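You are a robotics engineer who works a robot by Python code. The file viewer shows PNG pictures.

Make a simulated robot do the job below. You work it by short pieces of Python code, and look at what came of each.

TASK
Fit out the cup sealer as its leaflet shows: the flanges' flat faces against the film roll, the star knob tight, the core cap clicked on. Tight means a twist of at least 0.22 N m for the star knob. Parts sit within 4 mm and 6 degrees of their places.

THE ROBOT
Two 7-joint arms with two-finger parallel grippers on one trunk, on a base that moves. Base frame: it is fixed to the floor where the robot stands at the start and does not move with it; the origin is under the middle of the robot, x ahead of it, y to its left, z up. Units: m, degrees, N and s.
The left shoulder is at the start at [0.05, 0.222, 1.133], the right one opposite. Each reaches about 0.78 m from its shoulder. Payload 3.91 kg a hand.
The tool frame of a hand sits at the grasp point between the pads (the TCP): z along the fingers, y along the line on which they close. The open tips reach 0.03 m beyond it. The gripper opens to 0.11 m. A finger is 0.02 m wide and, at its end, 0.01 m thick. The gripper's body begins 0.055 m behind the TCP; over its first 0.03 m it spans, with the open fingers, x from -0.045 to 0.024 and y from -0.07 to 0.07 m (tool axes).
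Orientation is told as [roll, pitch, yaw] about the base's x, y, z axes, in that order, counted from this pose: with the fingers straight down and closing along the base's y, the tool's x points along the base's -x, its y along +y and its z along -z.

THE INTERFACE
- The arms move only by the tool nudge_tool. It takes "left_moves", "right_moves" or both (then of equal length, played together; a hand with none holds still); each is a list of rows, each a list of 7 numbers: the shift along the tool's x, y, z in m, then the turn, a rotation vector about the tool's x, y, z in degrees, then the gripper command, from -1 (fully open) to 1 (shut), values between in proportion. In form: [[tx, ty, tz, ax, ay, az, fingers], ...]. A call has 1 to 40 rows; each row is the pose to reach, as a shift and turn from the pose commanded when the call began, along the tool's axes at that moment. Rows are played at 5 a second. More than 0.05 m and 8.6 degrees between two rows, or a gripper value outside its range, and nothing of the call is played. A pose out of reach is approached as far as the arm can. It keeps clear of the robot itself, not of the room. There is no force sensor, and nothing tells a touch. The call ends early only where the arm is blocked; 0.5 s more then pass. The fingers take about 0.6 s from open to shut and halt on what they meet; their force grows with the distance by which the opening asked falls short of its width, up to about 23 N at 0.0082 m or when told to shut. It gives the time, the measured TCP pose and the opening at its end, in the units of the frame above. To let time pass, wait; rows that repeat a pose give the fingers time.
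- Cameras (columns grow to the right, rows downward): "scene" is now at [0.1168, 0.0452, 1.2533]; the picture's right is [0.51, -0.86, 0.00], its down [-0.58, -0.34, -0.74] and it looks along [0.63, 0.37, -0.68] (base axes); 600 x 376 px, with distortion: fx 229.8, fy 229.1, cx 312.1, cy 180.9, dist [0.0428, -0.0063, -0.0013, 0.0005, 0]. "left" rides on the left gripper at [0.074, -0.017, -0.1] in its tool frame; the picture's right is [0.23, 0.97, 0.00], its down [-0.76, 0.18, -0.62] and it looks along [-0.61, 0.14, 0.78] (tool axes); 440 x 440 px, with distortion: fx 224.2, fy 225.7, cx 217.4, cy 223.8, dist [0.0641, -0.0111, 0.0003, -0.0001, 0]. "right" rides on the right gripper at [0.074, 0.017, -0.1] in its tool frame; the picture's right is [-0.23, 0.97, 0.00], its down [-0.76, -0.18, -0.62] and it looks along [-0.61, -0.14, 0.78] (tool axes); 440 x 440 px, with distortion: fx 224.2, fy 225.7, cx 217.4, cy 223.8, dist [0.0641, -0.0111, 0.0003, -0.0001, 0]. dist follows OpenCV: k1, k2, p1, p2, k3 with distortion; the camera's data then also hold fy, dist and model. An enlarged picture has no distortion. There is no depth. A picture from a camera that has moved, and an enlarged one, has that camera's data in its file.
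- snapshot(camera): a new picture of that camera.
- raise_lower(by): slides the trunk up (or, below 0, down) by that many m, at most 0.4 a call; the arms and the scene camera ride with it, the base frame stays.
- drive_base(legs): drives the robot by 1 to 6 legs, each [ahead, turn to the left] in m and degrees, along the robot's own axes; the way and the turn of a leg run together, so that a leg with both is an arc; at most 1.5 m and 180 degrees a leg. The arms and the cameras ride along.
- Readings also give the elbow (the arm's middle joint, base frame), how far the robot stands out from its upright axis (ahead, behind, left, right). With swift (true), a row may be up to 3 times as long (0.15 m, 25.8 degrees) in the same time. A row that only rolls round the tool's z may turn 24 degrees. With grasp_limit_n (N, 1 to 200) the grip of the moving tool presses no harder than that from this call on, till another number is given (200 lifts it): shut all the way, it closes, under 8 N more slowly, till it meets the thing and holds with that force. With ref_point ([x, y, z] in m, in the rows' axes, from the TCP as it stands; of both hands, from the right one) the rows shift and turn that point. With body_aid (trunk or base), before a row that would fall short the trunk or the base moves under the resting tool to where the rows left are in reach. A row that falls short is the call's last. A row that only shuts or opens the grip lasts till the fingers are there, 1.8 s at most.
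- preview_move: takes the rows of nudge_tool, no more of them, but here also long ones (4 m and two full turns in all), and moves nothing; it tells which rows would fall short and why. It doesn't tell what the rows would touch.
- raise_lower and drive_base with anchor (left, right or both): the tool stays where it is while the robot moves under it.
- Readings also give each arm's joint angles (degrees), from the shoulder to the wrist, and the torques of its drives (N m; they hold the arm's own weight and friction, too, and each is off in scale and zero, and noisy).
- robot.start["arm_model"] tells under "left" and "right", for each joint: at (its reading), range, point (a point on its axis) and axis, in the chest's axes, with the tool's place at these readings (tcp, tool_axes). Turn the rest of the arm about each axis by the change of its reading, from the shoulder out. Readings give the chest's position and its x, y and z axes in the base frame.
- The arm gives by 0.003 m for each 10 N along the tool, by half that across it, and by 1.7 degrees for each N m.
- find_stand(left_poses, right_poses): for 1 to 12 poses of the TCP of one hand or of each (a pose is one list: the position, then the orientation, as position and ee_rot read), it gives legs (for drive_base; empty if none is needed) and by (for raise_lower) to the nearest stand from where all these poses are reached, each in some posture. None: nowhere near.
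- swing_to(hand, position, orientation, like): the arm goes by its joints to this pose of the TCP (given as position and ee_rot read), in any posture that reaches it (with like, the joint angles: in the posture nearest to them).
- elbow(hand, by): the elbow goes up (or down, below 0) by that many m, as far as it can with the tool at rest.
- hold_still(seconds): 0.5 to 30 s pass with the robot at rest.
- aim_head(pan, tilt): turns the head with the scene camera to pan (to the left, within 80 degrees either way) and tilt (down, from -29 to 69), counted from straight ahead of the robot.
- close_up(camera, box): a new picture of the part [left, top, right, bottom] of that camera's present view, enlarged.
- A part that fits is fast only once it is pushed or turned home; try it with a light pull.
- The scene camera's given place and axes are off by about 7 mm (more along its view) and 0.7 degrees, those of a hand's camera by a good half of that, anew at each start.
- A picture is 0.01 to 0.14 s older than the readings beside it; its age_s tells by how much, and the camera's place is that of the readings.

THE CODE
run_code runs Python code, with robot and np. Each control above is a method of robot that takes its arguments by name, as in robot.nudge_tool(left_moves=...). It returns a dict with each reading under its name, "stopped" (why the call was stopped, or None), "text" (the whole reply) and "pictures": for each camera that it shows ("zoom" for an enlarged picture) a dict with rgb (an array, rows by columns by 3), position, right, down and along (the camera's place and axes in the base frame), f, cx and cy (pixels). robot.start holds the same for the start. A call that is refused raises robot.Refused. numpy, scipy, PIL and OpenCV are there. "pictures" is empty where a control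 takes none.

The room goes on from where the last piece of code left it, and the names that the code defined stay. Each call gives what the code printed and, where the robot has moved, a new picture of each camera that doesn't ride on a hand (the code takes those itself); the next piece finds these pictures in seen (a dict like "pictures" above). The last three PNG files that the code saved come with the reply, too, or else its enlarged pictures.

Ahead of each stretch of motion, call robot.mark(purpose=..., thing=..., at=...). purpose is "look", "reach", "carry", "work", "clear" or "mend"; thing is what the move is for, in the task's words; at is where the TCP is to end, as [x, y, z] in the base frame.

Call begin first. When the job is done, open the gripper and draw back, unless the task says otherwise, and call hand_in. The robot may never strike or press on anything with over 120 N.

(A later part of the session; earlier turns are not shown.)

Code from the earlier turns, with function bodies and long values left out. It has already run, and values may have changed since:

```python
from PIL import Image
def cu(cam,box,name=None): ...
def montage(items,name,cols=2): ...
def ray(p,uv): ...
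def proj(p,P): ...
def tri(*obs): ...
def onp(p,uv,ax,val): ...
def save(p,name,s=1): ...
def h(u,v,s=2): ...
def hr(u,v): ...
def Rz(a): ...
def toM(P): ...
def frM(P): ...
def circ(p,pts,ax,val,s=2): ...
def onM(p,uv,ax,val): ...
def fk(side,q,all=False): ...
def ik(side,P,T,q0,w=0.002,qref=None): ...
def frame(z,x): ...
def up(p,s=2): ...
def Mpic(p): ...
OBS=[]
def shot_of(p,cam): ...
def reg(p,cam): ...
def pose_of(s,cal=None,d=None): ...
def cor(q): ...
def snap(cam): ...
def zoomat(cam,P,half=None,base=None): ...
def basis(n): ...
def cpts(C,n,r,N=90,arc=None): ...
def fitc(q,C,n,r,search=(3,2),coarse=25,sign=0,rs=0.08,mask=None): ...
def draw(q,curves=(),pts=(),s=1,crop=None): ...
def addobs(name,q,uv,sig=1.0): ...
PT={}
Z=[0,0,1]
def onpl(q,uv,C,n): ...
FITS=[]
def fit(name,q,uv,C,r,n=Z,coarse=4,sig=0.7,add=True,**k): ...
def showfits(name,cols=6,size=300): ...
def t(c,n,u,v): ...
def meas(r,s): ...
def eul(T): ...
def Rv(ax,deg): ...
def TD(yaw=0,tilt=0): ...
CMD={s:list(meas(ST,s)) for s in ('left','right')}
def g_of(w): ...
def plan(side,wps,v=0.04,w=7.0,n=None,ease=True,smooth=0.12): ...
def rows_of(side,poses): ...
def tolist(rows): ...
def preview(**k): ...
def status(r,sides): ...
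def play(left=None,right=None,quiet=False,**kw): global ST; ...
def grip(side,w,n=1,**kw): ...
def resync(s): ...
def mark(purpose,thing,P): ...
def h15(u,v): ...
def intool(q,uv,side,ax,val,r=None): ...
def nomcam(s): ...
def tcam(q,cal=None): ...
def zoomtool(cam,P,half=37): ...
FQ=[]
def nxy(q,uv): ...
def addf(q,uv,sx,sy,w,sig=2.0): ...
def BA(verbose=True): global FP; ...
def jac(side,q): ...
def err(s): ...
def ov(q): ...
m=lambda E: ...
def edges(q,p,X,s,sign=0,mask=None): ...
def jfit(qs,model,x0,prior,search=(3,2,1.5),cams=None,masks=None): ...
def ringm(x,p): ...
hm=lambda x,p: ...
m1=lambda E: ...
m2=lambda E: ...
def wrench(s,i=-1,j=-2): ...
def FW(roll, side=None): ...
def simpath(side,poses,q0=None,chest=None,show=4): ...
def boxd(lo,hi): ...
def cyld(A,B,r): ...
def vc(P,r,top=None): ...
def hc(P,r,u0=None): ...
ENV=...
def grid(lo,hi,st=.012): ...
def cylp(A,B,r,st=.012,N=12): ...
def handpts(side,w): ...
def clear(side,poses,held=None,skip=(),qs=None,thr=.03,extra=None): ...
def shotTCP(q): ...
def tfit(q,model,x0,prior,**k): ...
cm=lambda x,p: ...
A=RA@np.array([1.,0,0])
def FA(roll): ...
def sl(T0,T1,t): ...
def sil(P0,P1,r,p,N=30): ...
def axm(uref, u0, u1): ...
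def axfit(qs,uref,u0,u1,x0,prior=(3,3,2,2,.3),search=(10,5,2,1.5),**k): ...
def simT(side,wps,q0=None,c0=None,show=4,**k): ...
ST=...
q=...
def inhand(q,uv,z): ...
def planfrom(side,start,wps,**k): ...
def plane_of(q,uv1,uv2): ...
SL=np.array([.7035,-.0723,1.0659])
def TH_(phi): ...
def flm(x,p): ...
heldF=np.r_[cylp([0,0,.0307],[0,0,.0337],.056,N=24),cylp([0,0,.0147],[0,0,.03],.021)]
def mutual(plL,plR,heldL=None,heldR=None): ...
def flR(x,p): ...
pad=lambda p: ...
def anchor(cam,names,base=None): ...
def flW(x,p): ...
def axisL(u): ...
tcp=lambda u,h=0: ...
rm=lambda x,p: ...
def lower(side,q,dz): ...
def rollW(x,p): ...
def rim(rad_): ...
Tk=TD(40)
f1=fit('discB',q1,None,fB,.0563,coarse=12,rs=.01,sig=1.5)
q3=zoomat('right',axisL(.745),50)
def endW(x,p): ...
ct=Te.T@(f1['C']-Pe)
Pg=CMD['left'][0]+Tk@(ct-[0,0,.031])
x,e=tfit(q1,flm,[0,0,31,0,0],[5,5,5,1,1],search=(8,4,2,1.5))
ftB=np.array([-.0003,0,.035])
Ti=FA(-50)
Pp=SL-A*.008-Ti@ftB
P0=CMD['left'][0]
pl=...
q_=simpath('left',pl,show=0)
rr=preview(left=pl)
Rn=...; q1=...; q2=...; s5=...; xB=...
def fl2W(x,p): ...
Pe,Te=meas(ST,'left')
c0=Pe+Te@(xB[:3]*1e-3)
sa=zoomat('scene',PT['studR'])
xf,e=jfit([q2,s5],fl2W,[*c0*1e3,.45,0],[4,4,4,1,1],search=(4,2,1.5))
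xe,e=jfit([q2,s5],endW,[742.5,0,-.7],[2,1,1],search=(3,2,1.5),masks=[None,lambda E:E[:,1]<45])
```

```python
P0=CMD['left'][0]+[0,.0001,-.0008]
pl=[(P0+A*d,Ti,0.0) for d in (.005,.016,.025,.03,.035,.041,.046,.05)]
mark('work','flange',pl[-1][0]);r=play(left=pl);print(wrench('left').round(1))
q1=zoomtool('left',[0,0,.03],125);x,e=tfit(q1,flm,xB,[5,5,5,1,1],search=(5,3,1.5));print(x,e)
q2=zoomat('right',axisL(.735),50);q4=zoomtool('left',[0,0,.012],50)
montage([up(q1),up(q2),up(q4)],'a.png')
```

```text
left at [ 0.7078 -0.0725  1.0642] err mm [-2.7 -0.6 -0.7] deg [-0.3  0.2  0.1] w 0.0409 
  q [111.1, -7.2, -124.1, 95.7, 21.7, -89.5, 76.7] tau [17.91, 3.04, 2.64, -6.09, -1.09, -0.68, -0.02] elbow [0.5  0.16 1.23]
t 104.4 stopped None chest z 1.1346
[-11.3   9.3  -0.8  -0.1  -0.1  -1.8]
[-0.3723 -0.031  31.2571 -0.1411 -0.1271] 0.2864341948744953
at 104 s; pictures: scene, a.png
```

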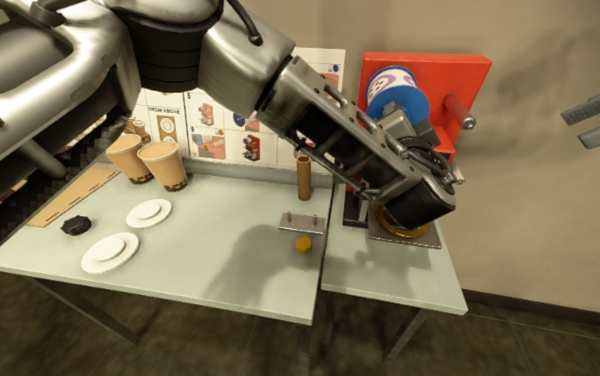

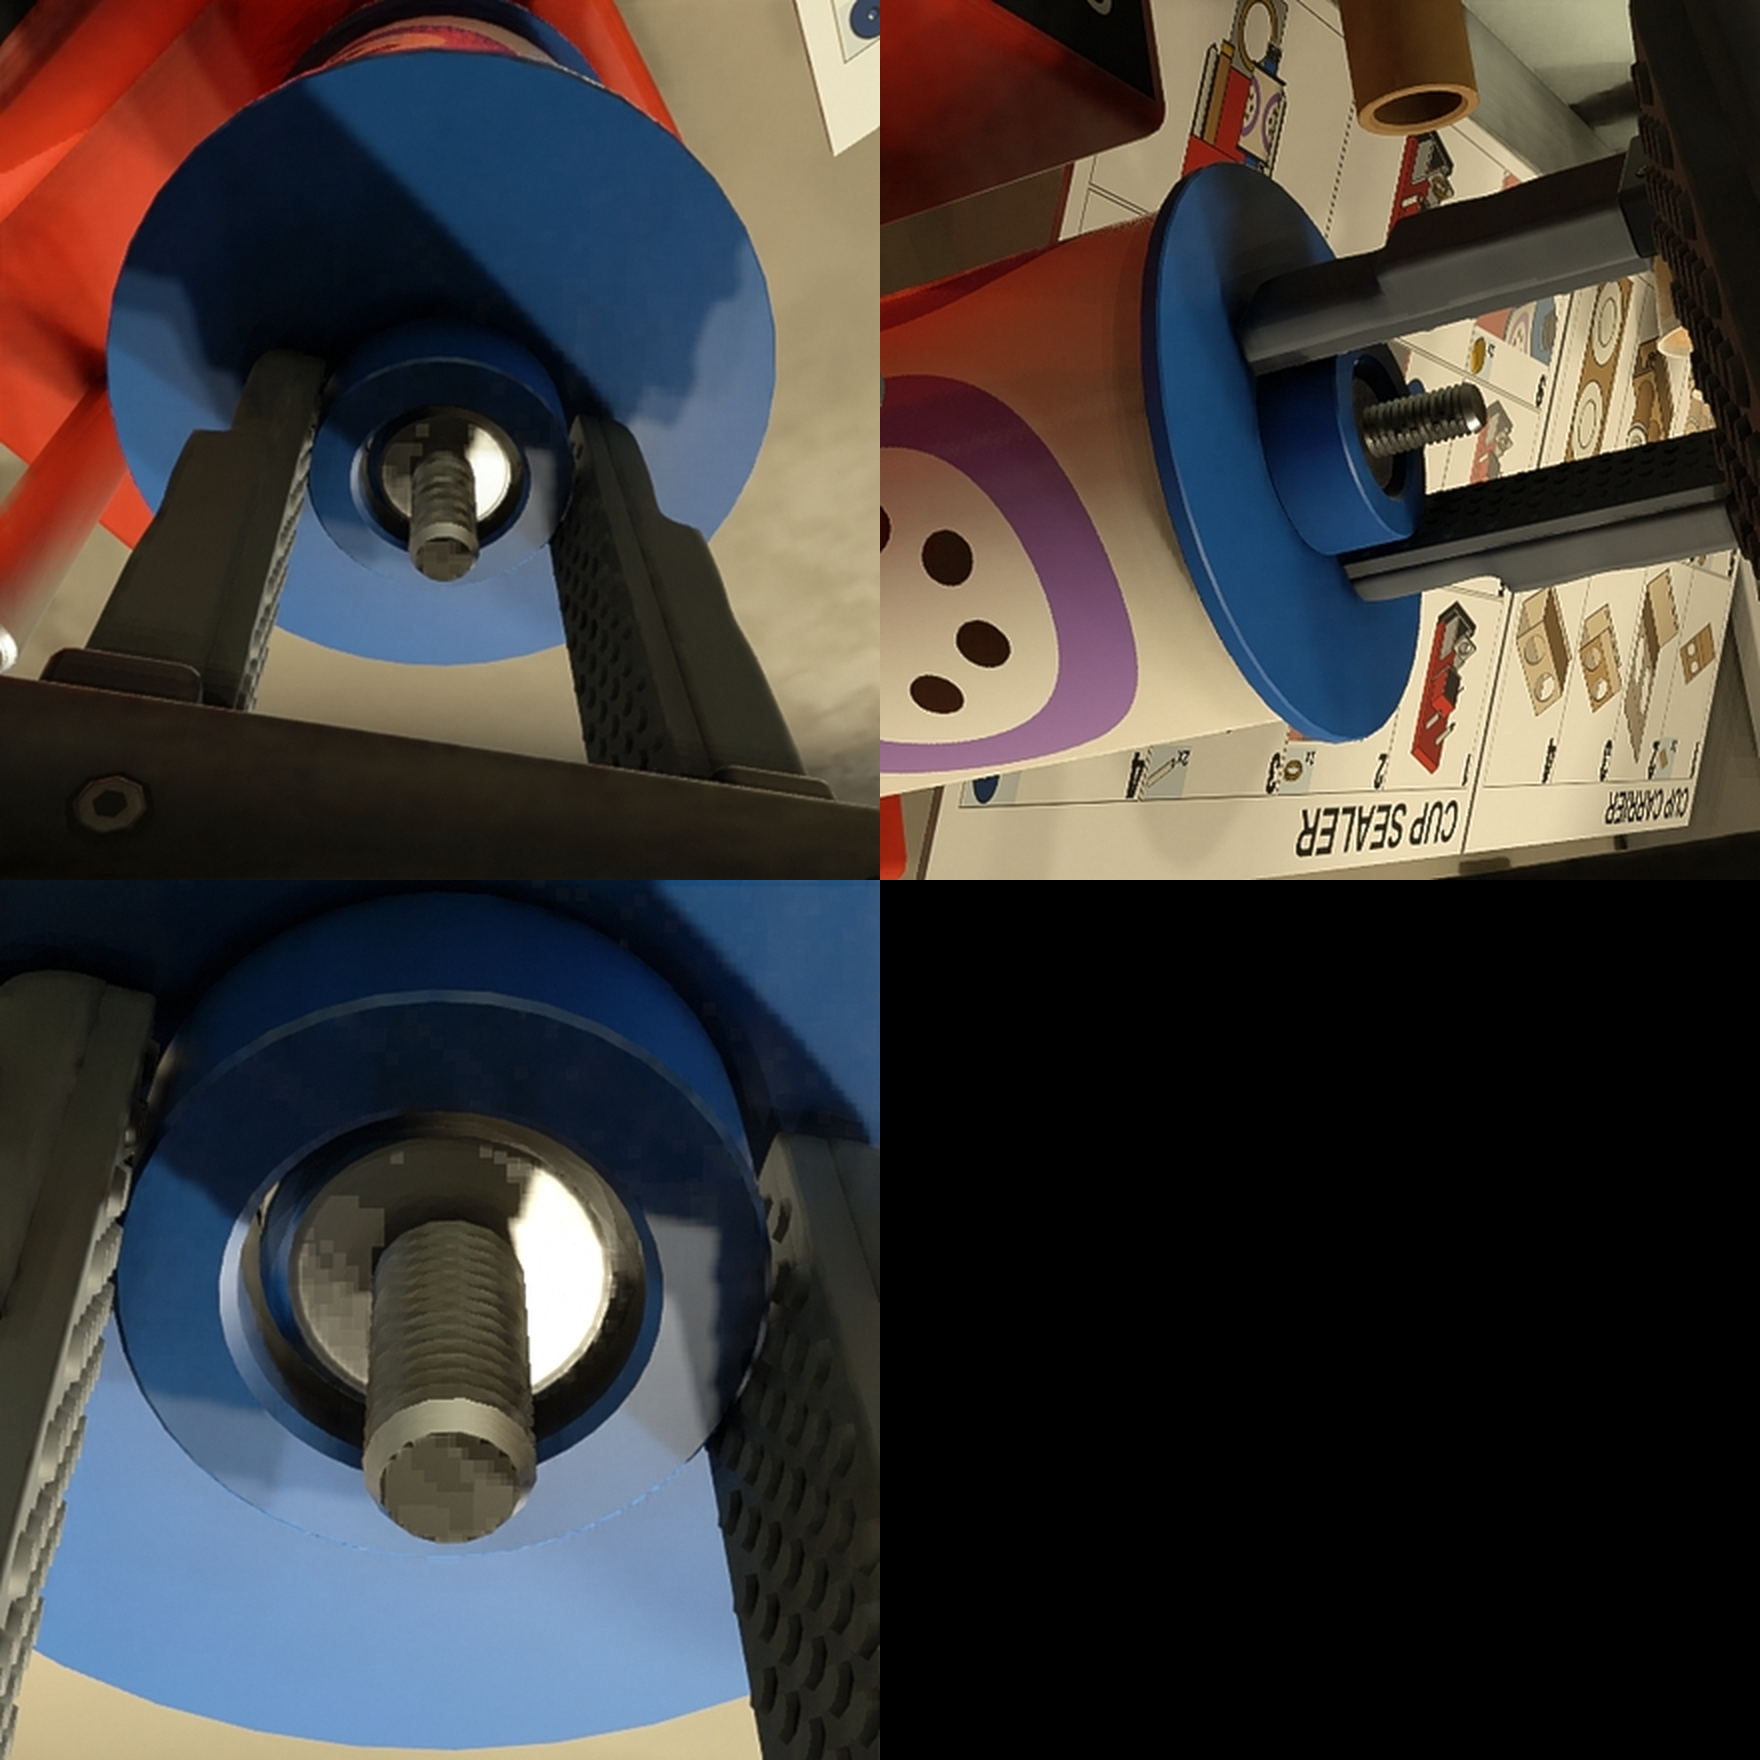

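```python
ENV['fl2']=cyld(axisL(.739),axisL(.743),.056);ENV['hub2']=cyld(axisL(.7235),axisL(.743),.021)
kn=PT['knob'].copy();print(kn)
# lobe directions from the earlier left picture
qk=FQ[1][0]
LP=np.array([onpl(qk,h(u-880,v),kn-[0,0,.002],Z) for u,v in ((1553,43),(1643,64),(1643,145),(1557,211),(1474,190),(1473,107))]);c=LP.mean(0)
ang=np.degrees(np.arctan2(LP[:,1]-c[1],LP[:,0]-c[0]));print(c,ang.round(1),(ang%60).round(1),np.linalg.norm(LP-c,axis=1))
la=np.degrees(np.angle(np.exp(6j*np.radians(ang)).mean()))/6%60
yawk=la if la>20 else la+60   # tool x along a lobe, so the pads meet lobe pairs
print(la,yawk)
Tk=TD(yawk);P0,T0=CMD['left'];Pa=np.array([c[0],c[1],kn[2]+.05])
pl=[(P0-A*.002,T0,0.0),(P0-A*.002,T0,.056),(P0-A*.015,T0,.056),(P0-A*.04,T0,.056)]
pl+=planfrom('left',pl[-1],[(P0-A*.065,T0,.058),([.61,.08,1.04],sl(T0,Tk,.3),.062),([.56,.35,.98],sl(T0,Tk,.75),.07),(Pa+[0,-.02,.035],Tk,.072),(Pa,Tk,.072)],v=.045,w=7.5,smooth=.06)
plL=pl;qL=simpath('left',pl,show=3);clear('left',pl,qs=qL);preview(left=pl);print(len(pl))
Ti=FA(10);p2,q2_=simT('left',[(Pa+[0,0,.03],Tk),([.57,.3,1.0],sl(Tk,Ti,.4)),([.62,.04,1.06],sl(Tk,Ti,.9)),(SL-A*.04,Ti),(SL-A*.01,Ti)],qL[-1],c0=(Pa,Tk),show=3)
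```

```text
[0.5606 0.6057 0.8286]
[0.5607 0.6062 0.8266] [-148.5  149.6   91.4   29.4  -29.7  -90.9] [31.5 29.6 31.4 29.4 30.3 29.1] [0.0205 0.0202 0.0202 0.0208 0.0203 0.0199]
30.213793215930355 30.213793215930355
0 [ 0.708 -0.072  1.065] [ 111.   -7. -124.   96.   22.  -89.   77.] 0.0 0.0 [0.49 0.16 1.23]
3 [ 0.67  -0.072  1.065] [ 112.   -8. -123.  103.   23.  -96.   78.] 0.0 0.0 [0.49 0.16 1.24]
6 [ 0.63  -0.007  1.054] [ 112.    2. -117.  117.   32. -105.   84.] 0.0 0.0 [0.5  0.21 1.24]
9 [0.608 0.094 1.037] [ 110.   22. -111.  130.   43. -104.   90.] 0.0 0.0 [0.49 0.31 1.23]
12 [0.586 0.209 1.011] [ 111.   50. -110.  137.   53.  -94.   86.] 0.0 0.0 [0.41 0.43 1.2 ]
15 [0.565 0.325 0.985] [ 112.   76. -110.  131.   67.  -86.   67.] 0.0 0.0 [0.3  0.5  1.16]
18 [0.56  0.45  0.952] [ 111.   88. -111.  110.   79.  -82.   44.] 0.0 0.0 [0.25 0.51 1.14]
21 [0.561 0.574 0.91 ] [ 105.   82. -115.   74.   94.  -80.   21.] 0.0 0.0 [0.28 0.51 1.14]
23 [0.561 0.606 0.879] [  99.   77. -116.   61.  101.  -75.   12.] 0.0 0.0 [0.3  0.5  1.14]
clearance mm: [(-11, 'fing', 'spL', 0), (-9, 'fing', 'hub2', 0), (-4, 'fing', 'studL', 0), (-1, 'fing', 'fl2', 0), (3, 'fing', 'rollOn', 0), (22, 'fing', 'knob', 23)]
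every row is in reach
24
0 [0.561 0.604 0.898] [ 102.   79. -115.   63.   98.  -78.   13.] 0.0 0.0 [0.29 0.5  1.14]
3 [0.564 0.501 0.94 ] [ 108.   90. -110.   98.   86.  -77.   36.] 0.0 0.0 [0.24 0.51 1.13]
6 [0.567 0.388 0.974] [ 110.   91. -108.  123.   74.  -73.   60.] 0.0 0.0 [0.23 0.51 1.13]
9 [0.576 0.276 1.005] [ 110.   78. -107.  140.   55.  -74.   90.] 0.0 0.0 [0.29 0.5  1.16]
12 [0.596 0.163 1.032] [ 104.   51. -107.  143.   32.  -89.  116.] 0.0 0.0 [0.42 0.43 1.18]
15 [0.621 0.05  1.055] [ 101.   22. -109.  131.   16. -104.  124.] 0.0 0.0 [0.5  0.31 1.18]
18 [ 0.663 -0.054  1.065] [  99.    3. -110.  108.    9. -102.  123.] 0.0 0.0 [0.51 0.21 1.17]
20 [ 0.694 -0.072  1.066] [  98.   -0. -111.   99.    8.  -96.  122.] 0.0 0.0 [0.51 0.19 1.17]
at 104 s; pictures: scene
```

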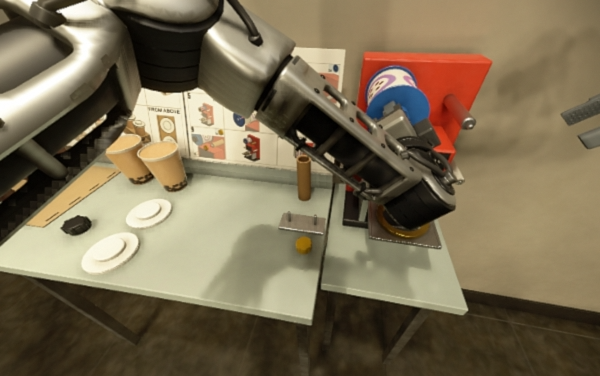

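```python
pl=pl[:4];pl+=planfrom('left',pl[-1],[(P0-A*.065,T0,.058),([.625,.08,1.04],sl(T0,Tk,.3),.062),([.60,.35,.99],sl(T0,Tk,.78),.07),(Pa+[0.004,-.02,.035],Tk,.072),(Pa,Tk,.072)],v=.045,w=7.5,smooth=.06)
qL=simpath('left',pl,show=0);clear('left',pl[1:],qs=qL[1:]);rr=preview(left=pl)
if 'every row' in rr['text']:
    mark('reach','star knob',Pa);r=play(left=pl)
    Ln=snap('left');q1=zoomat('left',kn-[0,0,.008],70,Ln);q2=zoomat('right',axisL(.735),50);s5=zoomat('scene',axisL(.735),60)
    montage([up(q1),up(q2),up(s5,1.46),up(Ln)],'a.png')
```

```text
clearance mm: [(-1, 'fing', 'fl2', 0), (3, 'fing', 'rollOn', 0), (6, 'fing', 'hub2', 0), (15, 'fing', 'spL', 1), (22, 'fing', 'knob', 23), (22, 'fing', 'studL', 2)]
every row is in reach
left at [0.5607 0.6063 0.8794] err mm [0.  0.1 0.8] deg [0.1 0.1 0.1] w 0.072 
  q [94.5, 77.9, -110.9, 61.7, 98.7, -75.9, 12.8] tau [10.78, -1.22, 3.37, -0.72, 0.06, 0.05, 0.06] elbow [0.3  0.5  1.14]
t 110.3 stopped None chest z 1.1387
at 110 s; pictures: scene, a.png
```

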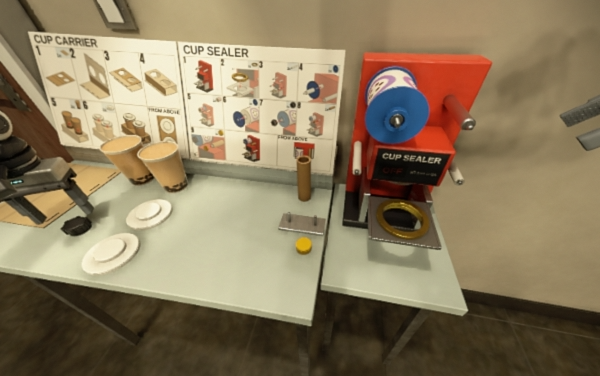

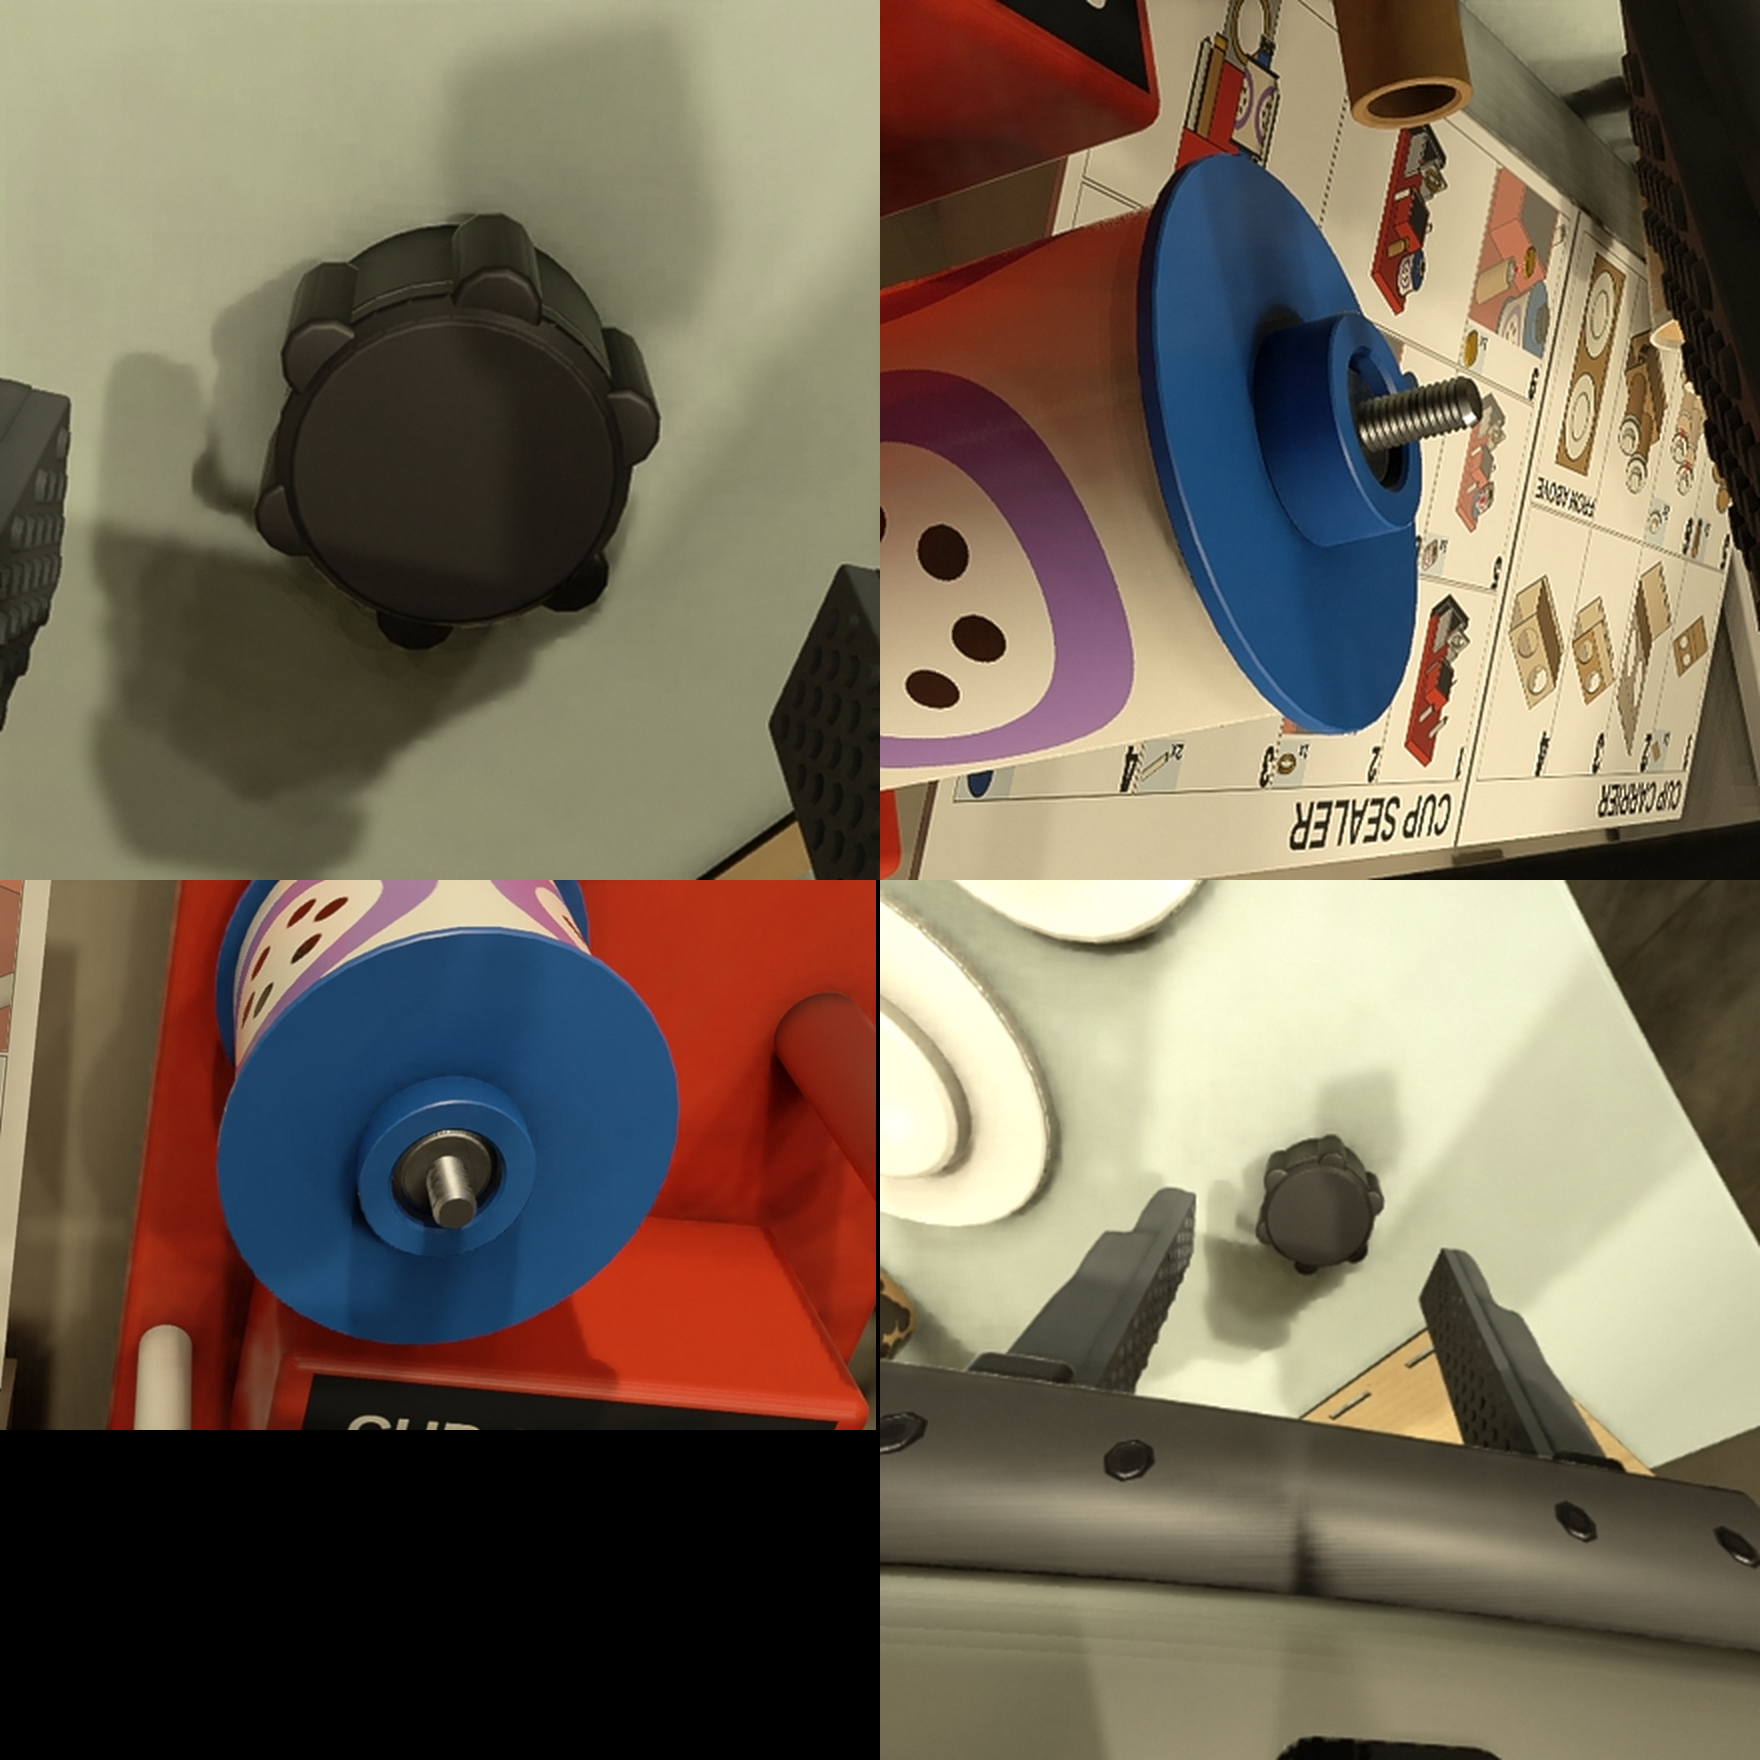

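```python
sk=zoomat('scene',kn);anchor('scene',['cap','core']);FITS.clear()
f1=fit('knob',q1,h(455,468),kn,.0185,coarse=3,rs=.06,sig=1.);f2=fit('knob',sk,None,kn,f1['r'],coarse=4,rs=.02,sig=1.5)
f3=fit('knob',qk,h(1559-880,133),kn,f1['r'],coarse=2,rs=.02,sig=1.5,search=(2,1.5),add=False)
addobs('cardc',Ln,onpl and h(1427-880,1329-880),.7)
print(f1['C'],f1['r'],f2['C'],f2['r'],f3['C'],f3['r']);showfits('a.png',size=440);BA(['knob'])
Pe,Te=shotTCP(q1);ct=Te.T@(PT['knob']-Pe);print(ct)
LP=np.array([inhand(q1,h(u,v),ct[2]+.002) for u,v in ((497,305),(622,420),(570,575),(415,615),(293,520),(322,357))]);c=LP.mean(0)
print(c,np.degrees(np.arctan2(LP[:,1]-c[1],LP[:,0]-c[0])).round(1),np.linalg.norm(LP-c,axis=1))
```

```text
[0.56   0.607  0.8286] 0.019441250754352827 [0.5595 0.6039 0.8286] 0.019990487122943292 [0.5602 0.6045 0.8286] 0.019862019121214457
rms 1.94 0.94 shot rms 0.35 finger [0.0097 0.0008 0.0288] outliers [('trayFL', 0, [0.6, -3.6]), ('cardc', 75, [27.8, -19.2])]
scene [ 0.6  2.2 13.3] [ 0.15  0.13 -0.22] sd [0.8 1.1 0.7] [0.12 0.08 0.07]
left [-0.6  1.8 10.2] [-0.21 -0.01  0.04] sd [0.3 0.4 0.5] [0.09 0.09 0.06]
right [ 3.1 -1.   0.8] [ 0.04 -0.08  0.26] sd [0.2 0.4 0.5] [0.07 0.07 0.06]
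knob [0.5608 0.6071 0.8271] [0.8 1.1 1.5]
[-0.0004  0.0006  0.0527]
[-0.0012  0.0009  0.0547] [   0.6   59.   120.5 -179.4 -121.   -59.9] [0.0191 0.0194 0.019  0.019  0.0192 0.0191]
at 110 s; pictures: a.png
```

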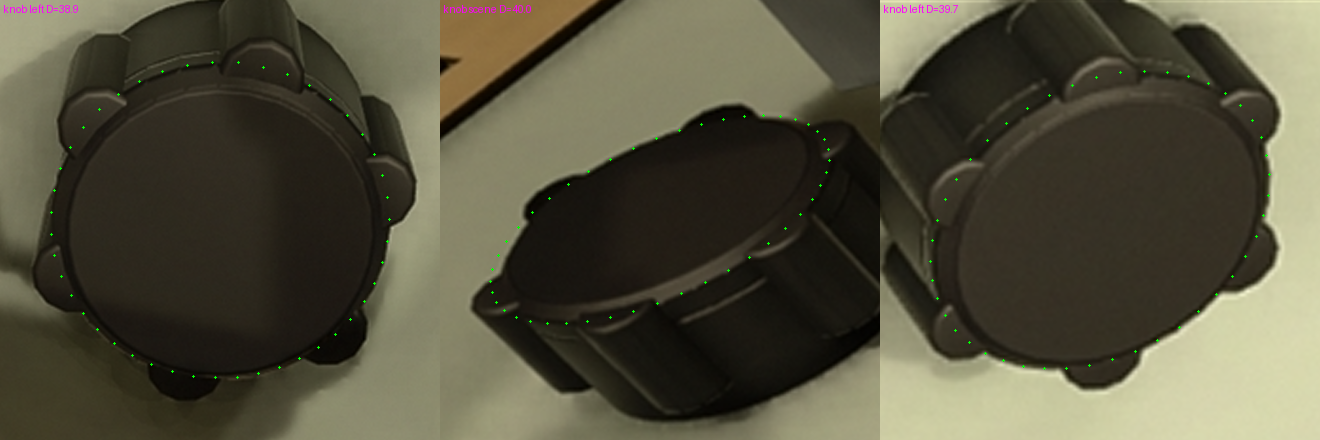

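```python
OBS[:]=[o for o in OBS if not(o[0]=='cardc' and o[1]==75)]
import inspect
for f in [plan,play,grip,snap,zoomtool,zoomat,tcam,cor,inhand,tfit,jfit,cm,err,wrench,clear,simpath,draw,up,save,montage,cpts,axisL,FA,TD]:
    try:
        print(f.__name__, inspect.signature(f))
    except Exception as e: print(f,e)
q=zoomtool('left',np.array([0,0,0.055]),0.045)
print(type(q), q.keys() if hasattr(q,'keys') else '')
print(CMD['left'][0], meas(ST,'left')[0])
```

```text
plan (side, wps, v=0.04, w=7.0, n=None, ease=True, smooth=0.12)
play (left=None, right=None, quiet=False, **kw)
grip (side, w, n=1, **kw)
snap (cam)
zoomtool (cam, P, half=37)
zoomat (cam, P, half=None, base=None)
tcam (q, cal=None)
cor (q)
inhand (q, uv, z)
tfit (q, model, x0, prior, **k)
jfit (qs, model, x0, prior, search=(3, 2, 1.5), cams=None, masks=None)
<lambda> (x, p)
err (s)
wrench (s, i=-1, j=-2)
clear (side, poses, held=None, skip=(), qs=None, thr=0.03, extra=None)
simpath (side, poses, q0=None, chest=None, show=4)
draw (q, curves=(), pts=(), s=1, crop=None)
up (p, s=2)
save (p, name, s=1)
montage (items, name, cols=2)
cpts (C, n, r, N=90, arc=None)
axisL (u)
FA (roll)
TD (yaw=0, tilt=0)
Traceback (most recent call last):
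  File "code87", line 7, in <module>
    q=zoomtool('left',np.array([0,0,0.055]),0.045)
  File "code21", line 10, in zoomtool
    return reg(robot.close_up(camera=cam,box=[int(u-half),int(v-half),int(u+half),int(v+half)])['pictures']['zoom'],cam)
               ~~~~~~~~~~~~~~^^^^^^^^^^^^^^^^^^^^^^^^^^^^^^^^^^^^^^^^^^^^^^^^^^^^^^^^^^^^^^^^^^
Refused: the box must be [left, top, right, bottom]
at 110 s; pictures: none, as the robot has not moved
```

```python
q=zoomtool('left',np.array([0,0,0.055]),50)
print(q.keys())
```

```text
dict_keys(['position', 'right', 'down', 'along', 'f', 'cx', 'cy', 'age_s', 'rgb', 'cam', 'shot'])
at 110 s; pictures: 427_zoom.png
```

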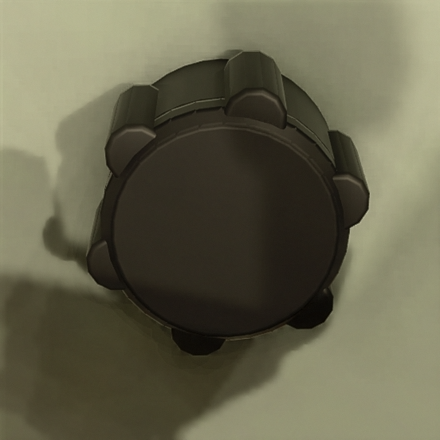

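```python
qk=q
pts=[(112,228),(225,128),(337,225),(222,333),(147,150),(305,155),(303,303),(145,305)]
for z in (0.0515,0.0527,0.054):
    P=np.array([inhand(qk,p,z) for p in pts])
    A_=np.c_[2*P[:,:2],np.ones(len(P))];s=np.linalg.lstsq(A_,(P[:,:2]**2).sum(1),rcond=None)[0]
    print(z,s[:2]*1e3,np.sqrt(s[2]+s[:2]@s[:2])*1e3)
x,res=tfit(qk,cm,[s[0]*1e3,s[1]*1e3,52.7,17],[3,3,0.05,3],search=(2,1.5,1.2))
print(x,res)
lob=[(257,108),(348,203),(309,308),(197,340),(108,262),(130,152)]
Lb=np.array([inhand(qk,p,0.0545) for p in lob]);print(np.round(Lb*1e3,1),Lb.mean(0)*1e3)
print(np.degrees(np.arctan2(Lb[:,1]-Lb[:,1].mean(),Lb[:,0]-Lb[:,0].mean())))
Image.fromarray(draw(qk,[proj(tcam(qk),c) for c in cm(x,None)],lob,s=2)).save('a.png')
b=snap('left');save(b,'b.png',2)
print(meas(ST,'left'))
```

```text
0.0515 [-0.7131  0.6474] 17.667289183828885
0.0527 [-1.2669  0.7839] 17.81388113486394
0.054 [-1.8669  0.9319] 17.9726890818186
[-1.6459  0.897  52.7    17.4765] 0.20669558072766986
[[ 19.    1.1  54.5]
 [  7.8  18.7  54.5]
 [-11.5  18.   54.5]
 [-21.9   0.9  54.5]
 [-10.7 -16.5  54.5]
 [  8.2 -16.1  54.5]] [-1.5267  1.0268 54.5   ]
[   0.1991   62.1525  120.5242 -179.5651 -117.6979  -60.3604]
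(array([0.5607, 0.6063, 0.8794]), array([[-0.8634, -0.5045, -0.0009],
       [-0.5045,  0.8634,  0.0015],
       [ 0.    ,  0.0017, -1.    ]]))
at 110 s; pictures: a.png, b.png
```

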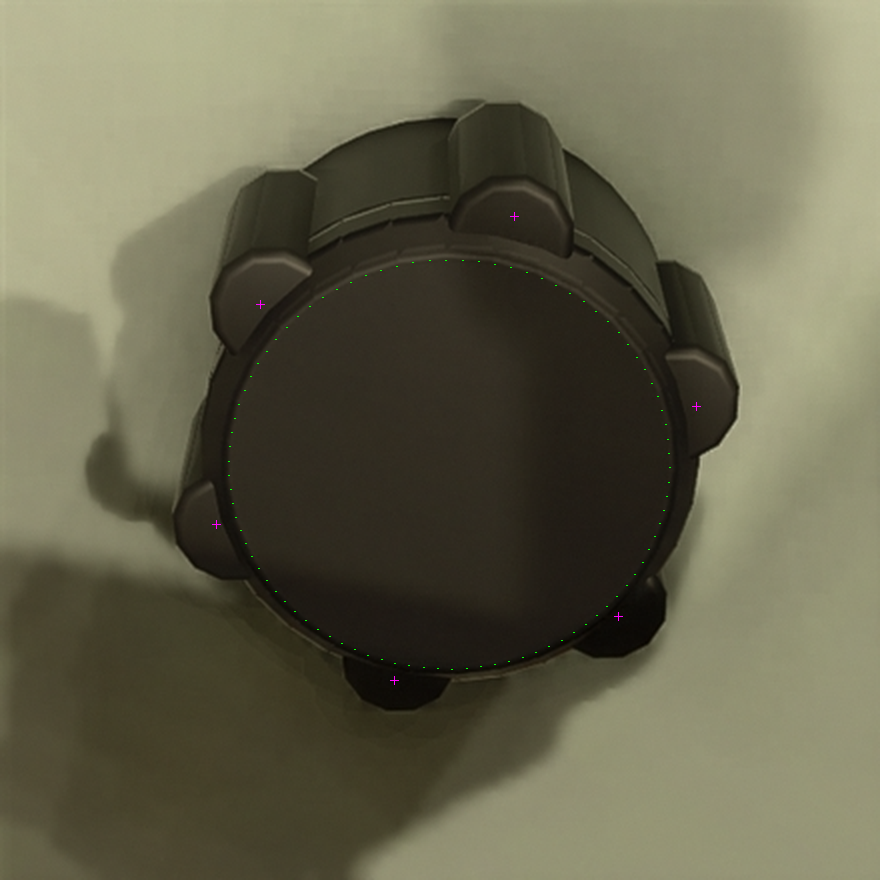

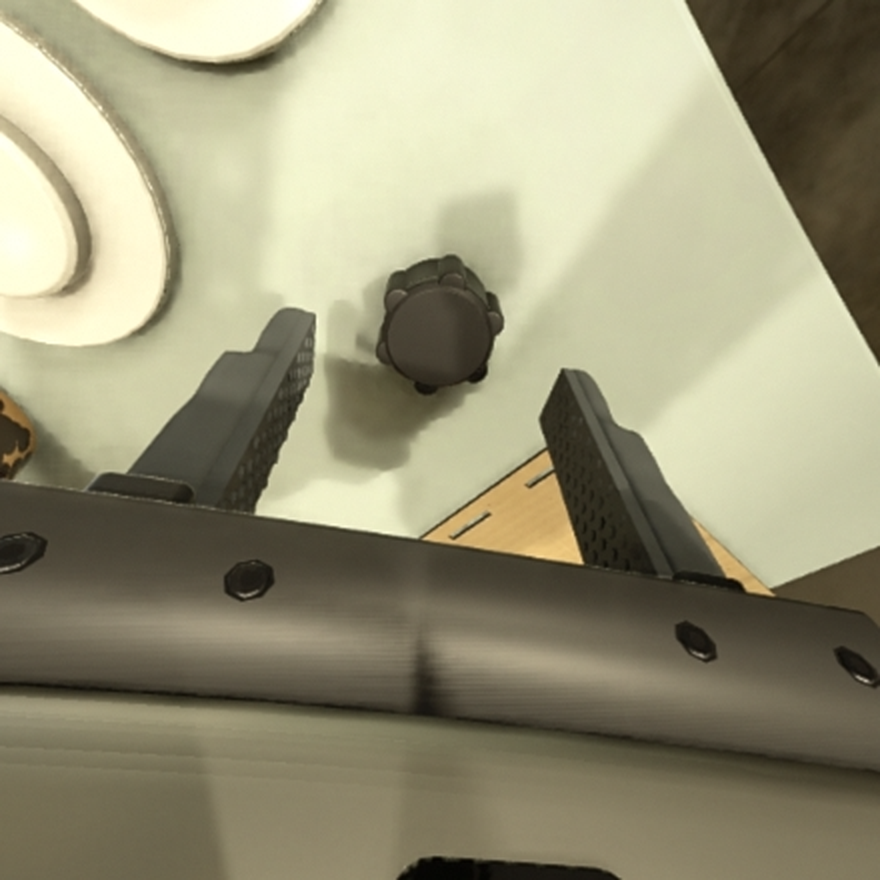

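```python
Pm,Tm=meas(ST,'left')
Pg=CMD['left'][0]+CMD['left'][1]@np.array([-0.0014,0.0009,0]);Pg[2]=0.8352
mark('reach','star knob',Pg)
ps=plan('left',[(Pg,Tk,0.064)],v=0.016)
print(len(ps))
play(left=ps)
qk2=zoomtool('left',np.array([0,0,0.012]),62)
print(meas(ST,'left')[0])
```

```text
5
left at [0.5616 0.6078 0.836 ] err mm [0.1 0.1 0.8] deg [ 0.1  0.1 -0. ] w 0.0648 
  q [86.8, 74.8, -111.4, 57.6, 102.9, -69.0, 10.6] tau [11.82, 0.14, 2.95, -1.59, 0.06, 0.0, 0.06] elbow [0.31 0.5  1.12]
t 111.6 stopped None chest z 1.1387
[0.5616 0.6078 0.836 ]
at 112 s; pictures: scene, 431_zoom.png
```

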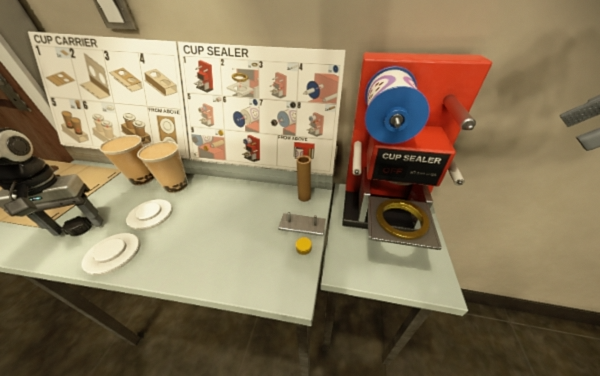

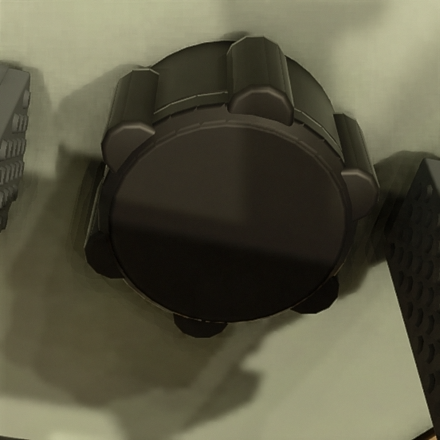

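```python
pts=[(112,222),(228,125),(345,218),(228,320),(147,152),(308,152)]
P=np.array([inhand(qk2,p,0.0093) for p in pts])
A_=np.c_[2*P[:,:2],np.ones(len(P))];s=np.linalg.lstsq(A_,(P[:,:2]**2).sum(1),rcond=None)[0]
print(s[:2]*1e3,np.sqrt(s[2]+s[:2]@s[:2])*1e3)
x2,res=tfit(qk2,cm,[s[0]*1e3,s[1]*1e3,9.3,17.5],[3,3,0.05,3],search=(2,1.5,1.2));print(x2,res)
x3,res=tfit(qk2,cm,[x2[0],x2[1],9.3,17.48],[3,3,3,0.01],search=(2,1.5,1.2));print(x3,res)
Image.fromarray(draw(qk2,[proj(tcam(qk2),c) for c in cm(x2,None)],s=2)).save('a.png')
b=snap('left');save(b,'b.png',2)
```

```text
[0.1367 1.0011] 17.73382183685167
[-0.2142  0.9805  9.2999 17.7762] 0.31695994258849
[ 0.9203  0.6475  7.522  17.4801] 0.3096920259549961
at 112 s; pictures: a.png, b.png
```

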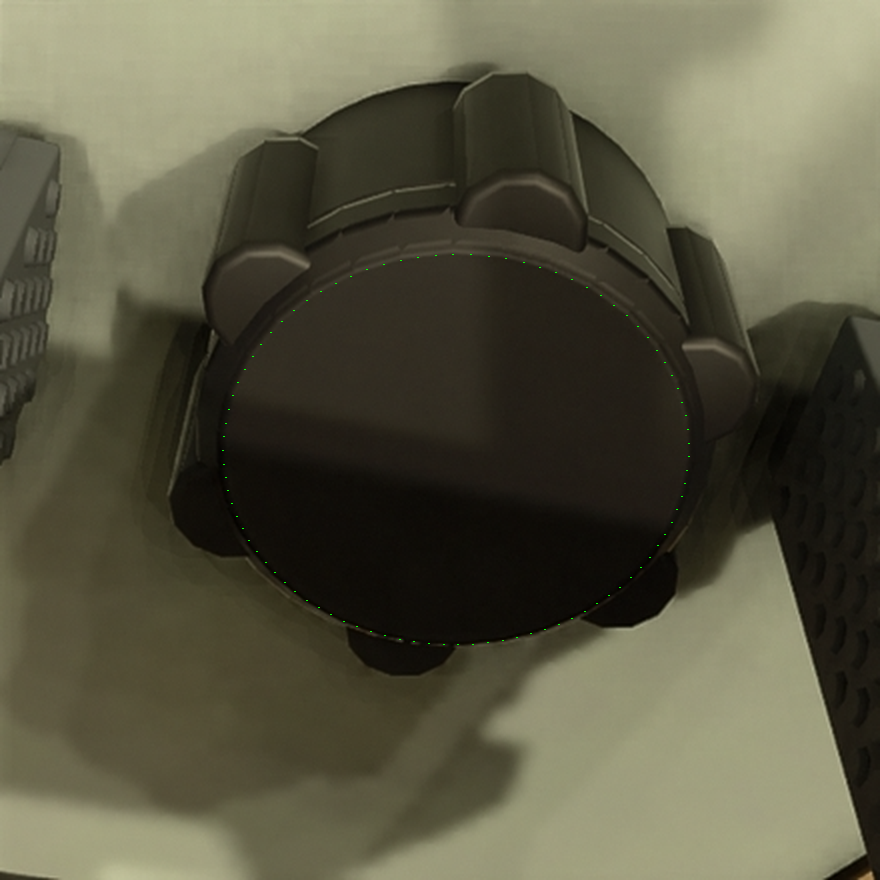

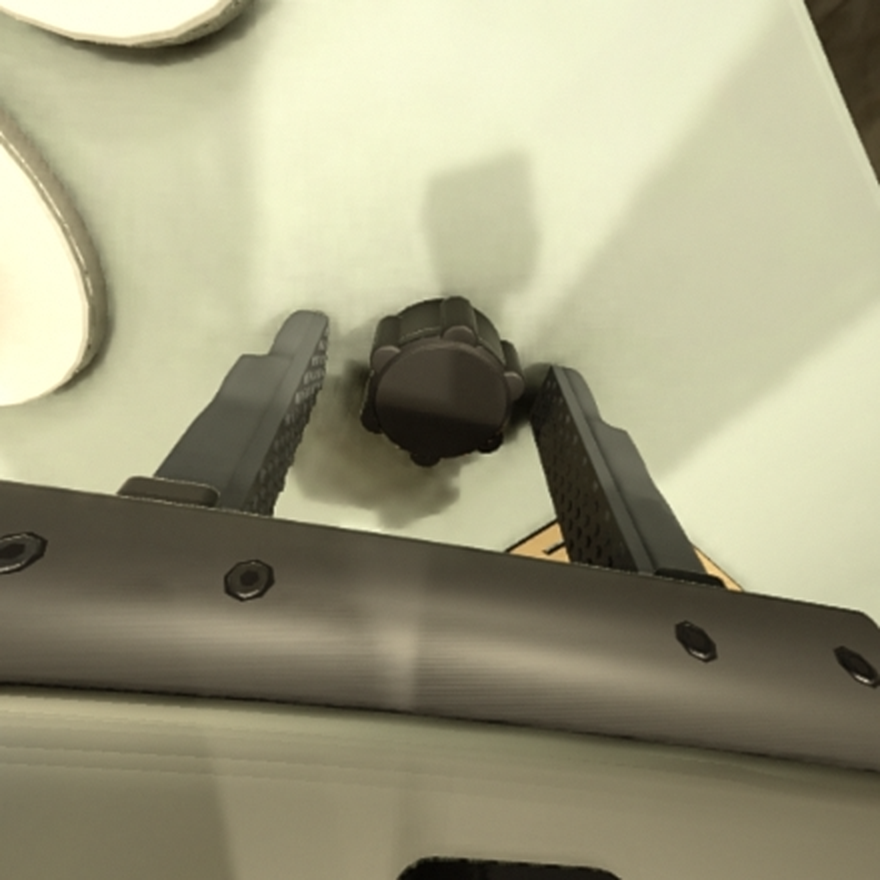

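```python
mark('reach','star knob',CMD['left'][0])
r=grip('left',0.0,grasp_limit_n=200)
qk3=zoomtool('left',np.array([0,0,0.012]),62)
x4,res=tfit(qk3,cm,[x2[0],0.3,9.3,17.7],[3,3,0.05,3],search=(4,2,1.5,1.2));print(x4,res)
Image.fromarray(draw(qk3,[proj(tcam(qk3),c) for c in cm(x4,None)],s=2)).save('a.png')
```

```text
left at [0.5611 0.6079 0.8359] err mm [-0.4  0.2  0.7] deg [ 0.1 -0.  -0.1] w 0.0414 
  q [86.8, 74.9, -111.4, 57.7, 102.8, -68.9, 10.7] tau [11.32, 0.47, 2.95, -1.84, 0.08, -0.04, 0.01] elbow [0.31 0.5  1.12]
t 112.7 stopped None chest z 1.1387
[-0.9655  0.1957  9.2999 18.0019] 0.2855305504618727
at 113 s; pictures: scene, a.png
```

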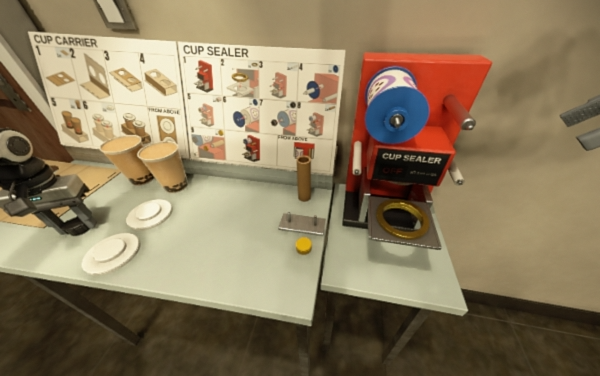

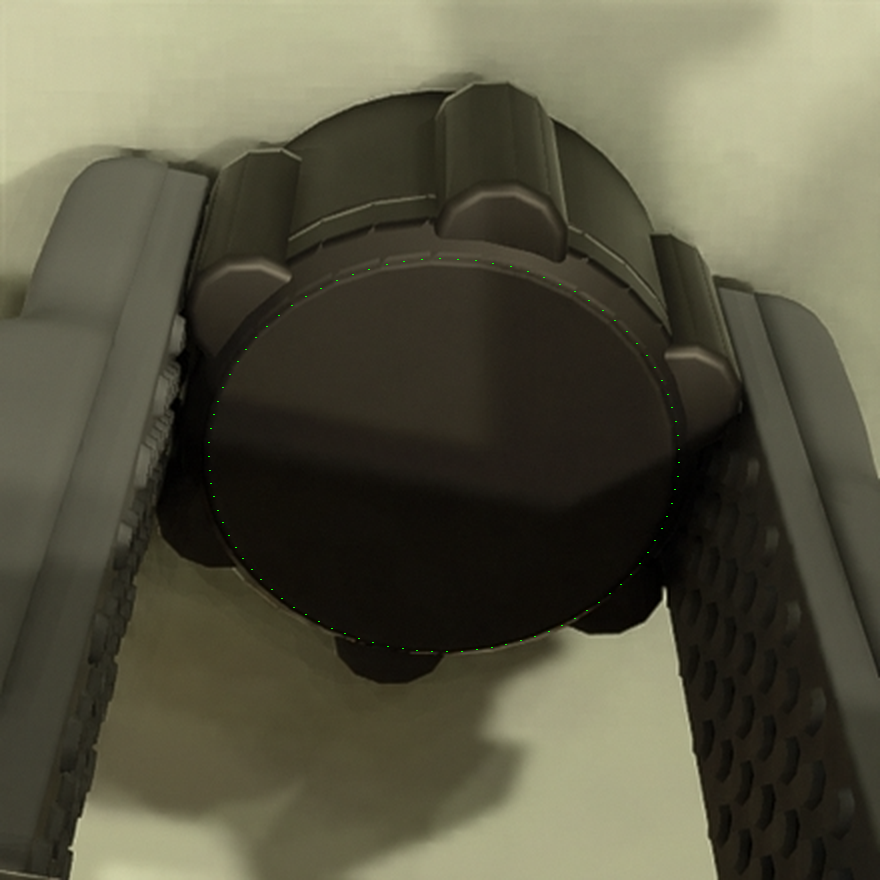

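```python
KN=np.array([-0.0007,0.0002,0.0344])   # open face centre in the left tool frame
ENVbak=dict(ENV) if isinstance(ENV,dict) else None
print(type(ENV), list(ENV.keys()) if isinstance(ENV,dict) else '')
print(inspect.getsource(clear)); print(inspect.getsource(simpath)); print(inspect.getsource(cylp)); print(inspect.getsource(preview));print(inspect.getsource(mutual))
def kpose(u,roll):
    T=FA(roll);return axisL(u)-T@KN,T
for roll in (20,35):
    Pe,Te=kpose(0.690,roll)
    P0=CMD['left'][0]
    wps=[(P0+[0.002,-0.004,0.06],Tk,0.0),((0.595,0.36,1.0),sl(Tk,Te,0.45),0.0),((0.615,0.06,1.06),sl(Tk,Te,0.92),0.0),(Pe-A*0.02,Te,0.0),(Pe,Te,0.0)]
    ps=plan('left',wps,v=0.04,w=7)
    print(roll,len(ps),Pe)
    qs=simpath('left',ps,show=5)
    print(preview(left=ps))
```

```text
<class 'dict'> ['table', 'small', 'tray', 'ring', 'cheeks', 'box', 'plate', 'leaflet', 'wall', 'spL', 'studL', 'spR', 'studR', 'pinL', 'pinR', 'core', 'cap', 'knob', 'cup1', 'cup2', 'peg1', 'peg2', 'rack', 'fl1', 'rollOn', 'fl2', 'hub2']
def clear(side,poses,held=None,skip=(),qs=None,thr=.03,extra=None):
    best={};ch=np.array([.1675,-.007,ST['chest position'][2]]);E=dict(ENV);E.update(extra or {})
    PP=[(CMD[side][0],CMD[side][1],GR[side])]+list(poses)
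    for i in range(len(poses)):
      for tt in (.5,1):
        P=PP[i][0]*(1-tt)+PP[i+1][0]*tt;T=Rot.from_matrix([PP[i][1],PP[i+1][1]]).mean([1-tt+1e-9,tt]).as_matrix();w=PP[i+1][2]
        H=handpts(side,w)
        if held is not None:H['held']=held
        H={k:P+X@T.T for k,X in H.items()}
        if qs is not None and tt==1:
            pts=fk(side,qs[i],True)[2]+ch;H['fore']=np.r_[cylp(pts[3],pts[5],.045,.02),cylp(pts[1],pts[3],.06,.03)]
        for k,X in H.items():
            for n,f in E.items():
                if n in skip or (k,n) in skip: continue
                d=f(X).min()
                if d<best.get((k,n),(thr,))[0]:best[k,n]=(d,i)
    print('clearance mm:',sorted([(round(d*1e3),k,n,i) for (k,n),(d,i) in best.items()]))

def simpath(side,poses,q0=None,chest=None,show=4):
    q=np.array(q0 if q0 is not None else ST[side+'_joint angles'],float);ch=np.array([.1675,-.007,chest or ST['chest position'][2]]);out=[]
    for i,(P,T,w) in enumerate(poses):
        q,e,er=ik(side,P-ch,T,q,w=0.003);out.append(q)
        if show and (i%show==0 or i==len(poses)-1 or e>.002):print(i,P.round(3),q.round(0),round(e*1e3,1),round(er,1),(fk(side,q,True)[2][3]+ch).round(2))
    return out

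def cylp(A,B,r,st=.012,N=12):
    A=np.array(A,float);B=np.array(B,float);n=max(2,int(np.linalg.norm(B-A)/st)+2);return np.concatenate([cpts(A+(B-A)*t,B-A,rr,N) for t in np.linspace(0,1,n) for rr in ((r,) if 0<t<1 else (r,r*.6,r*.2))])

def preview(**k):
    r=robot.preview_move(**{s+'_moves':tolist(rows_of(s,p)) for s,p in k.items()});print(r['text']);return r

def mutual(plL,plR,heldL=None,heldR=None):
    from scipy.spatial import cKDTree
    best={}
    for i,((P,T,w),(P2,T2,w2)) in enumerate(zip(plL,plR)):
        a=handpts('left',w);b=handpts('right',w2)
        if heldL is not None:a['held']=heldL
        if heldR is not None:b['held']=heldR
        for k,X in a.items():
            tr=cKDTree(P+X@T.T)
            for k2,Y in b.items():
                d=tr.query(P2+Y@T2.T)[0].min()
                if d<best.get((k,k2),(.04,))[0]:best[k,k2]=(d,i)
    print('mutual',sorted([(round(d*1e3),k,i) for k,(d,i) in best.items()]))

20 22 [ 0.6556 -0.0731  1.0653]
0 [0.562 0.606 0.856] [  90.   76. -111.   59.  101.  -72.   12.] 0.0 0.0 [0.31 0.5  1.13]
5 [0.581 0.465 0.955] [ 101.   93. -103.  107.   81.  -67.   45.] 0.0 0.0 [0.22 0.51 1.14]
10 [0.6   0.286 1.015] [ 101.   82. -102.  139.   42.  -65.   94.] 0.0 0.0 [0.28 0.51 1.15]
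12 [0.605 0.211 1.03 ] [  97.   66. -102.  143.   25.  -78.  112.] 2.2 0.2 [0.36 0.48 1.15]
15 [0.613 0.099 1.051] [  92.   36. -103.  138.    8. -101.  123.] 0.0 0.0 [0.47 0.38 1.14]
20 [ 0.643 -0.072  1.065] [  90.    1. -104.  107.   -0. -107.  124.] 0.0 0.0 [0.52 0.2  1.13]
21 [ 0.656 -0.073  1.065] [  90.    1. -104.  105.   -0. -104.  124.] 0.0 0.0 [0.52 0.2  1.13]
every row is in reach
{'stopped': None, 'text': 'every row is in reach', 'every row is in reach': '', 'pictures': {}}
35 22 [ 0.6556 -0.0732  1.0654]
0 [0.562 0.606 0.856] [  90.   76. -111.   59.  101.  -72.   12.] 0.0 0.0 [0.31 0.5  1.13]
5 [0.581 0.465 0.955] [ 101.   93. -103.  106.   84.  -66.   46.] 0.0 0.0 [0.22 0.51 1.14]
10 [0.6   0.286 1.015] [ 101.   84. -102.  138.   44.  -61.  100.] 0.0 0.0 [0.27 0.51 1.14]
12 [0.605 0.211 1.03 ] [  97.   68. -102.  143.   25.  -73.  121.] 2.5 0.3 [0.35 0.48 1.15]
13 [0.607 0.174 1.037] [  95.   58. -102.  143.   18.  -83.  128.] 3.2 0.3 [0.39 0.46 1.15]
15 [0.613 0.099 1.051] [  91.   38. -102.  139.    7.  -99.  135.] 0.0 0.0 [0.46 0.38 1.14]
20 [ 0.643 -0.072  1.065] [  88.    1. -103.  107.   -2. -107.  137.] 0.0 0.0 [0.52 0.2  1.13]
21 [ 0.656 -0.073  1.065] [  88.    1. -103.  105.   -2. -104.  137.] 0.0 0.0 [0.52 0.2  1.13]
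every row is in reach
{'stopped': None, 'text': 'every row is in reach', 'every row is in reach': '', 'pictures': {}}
at 113 s; pictures: scene
```

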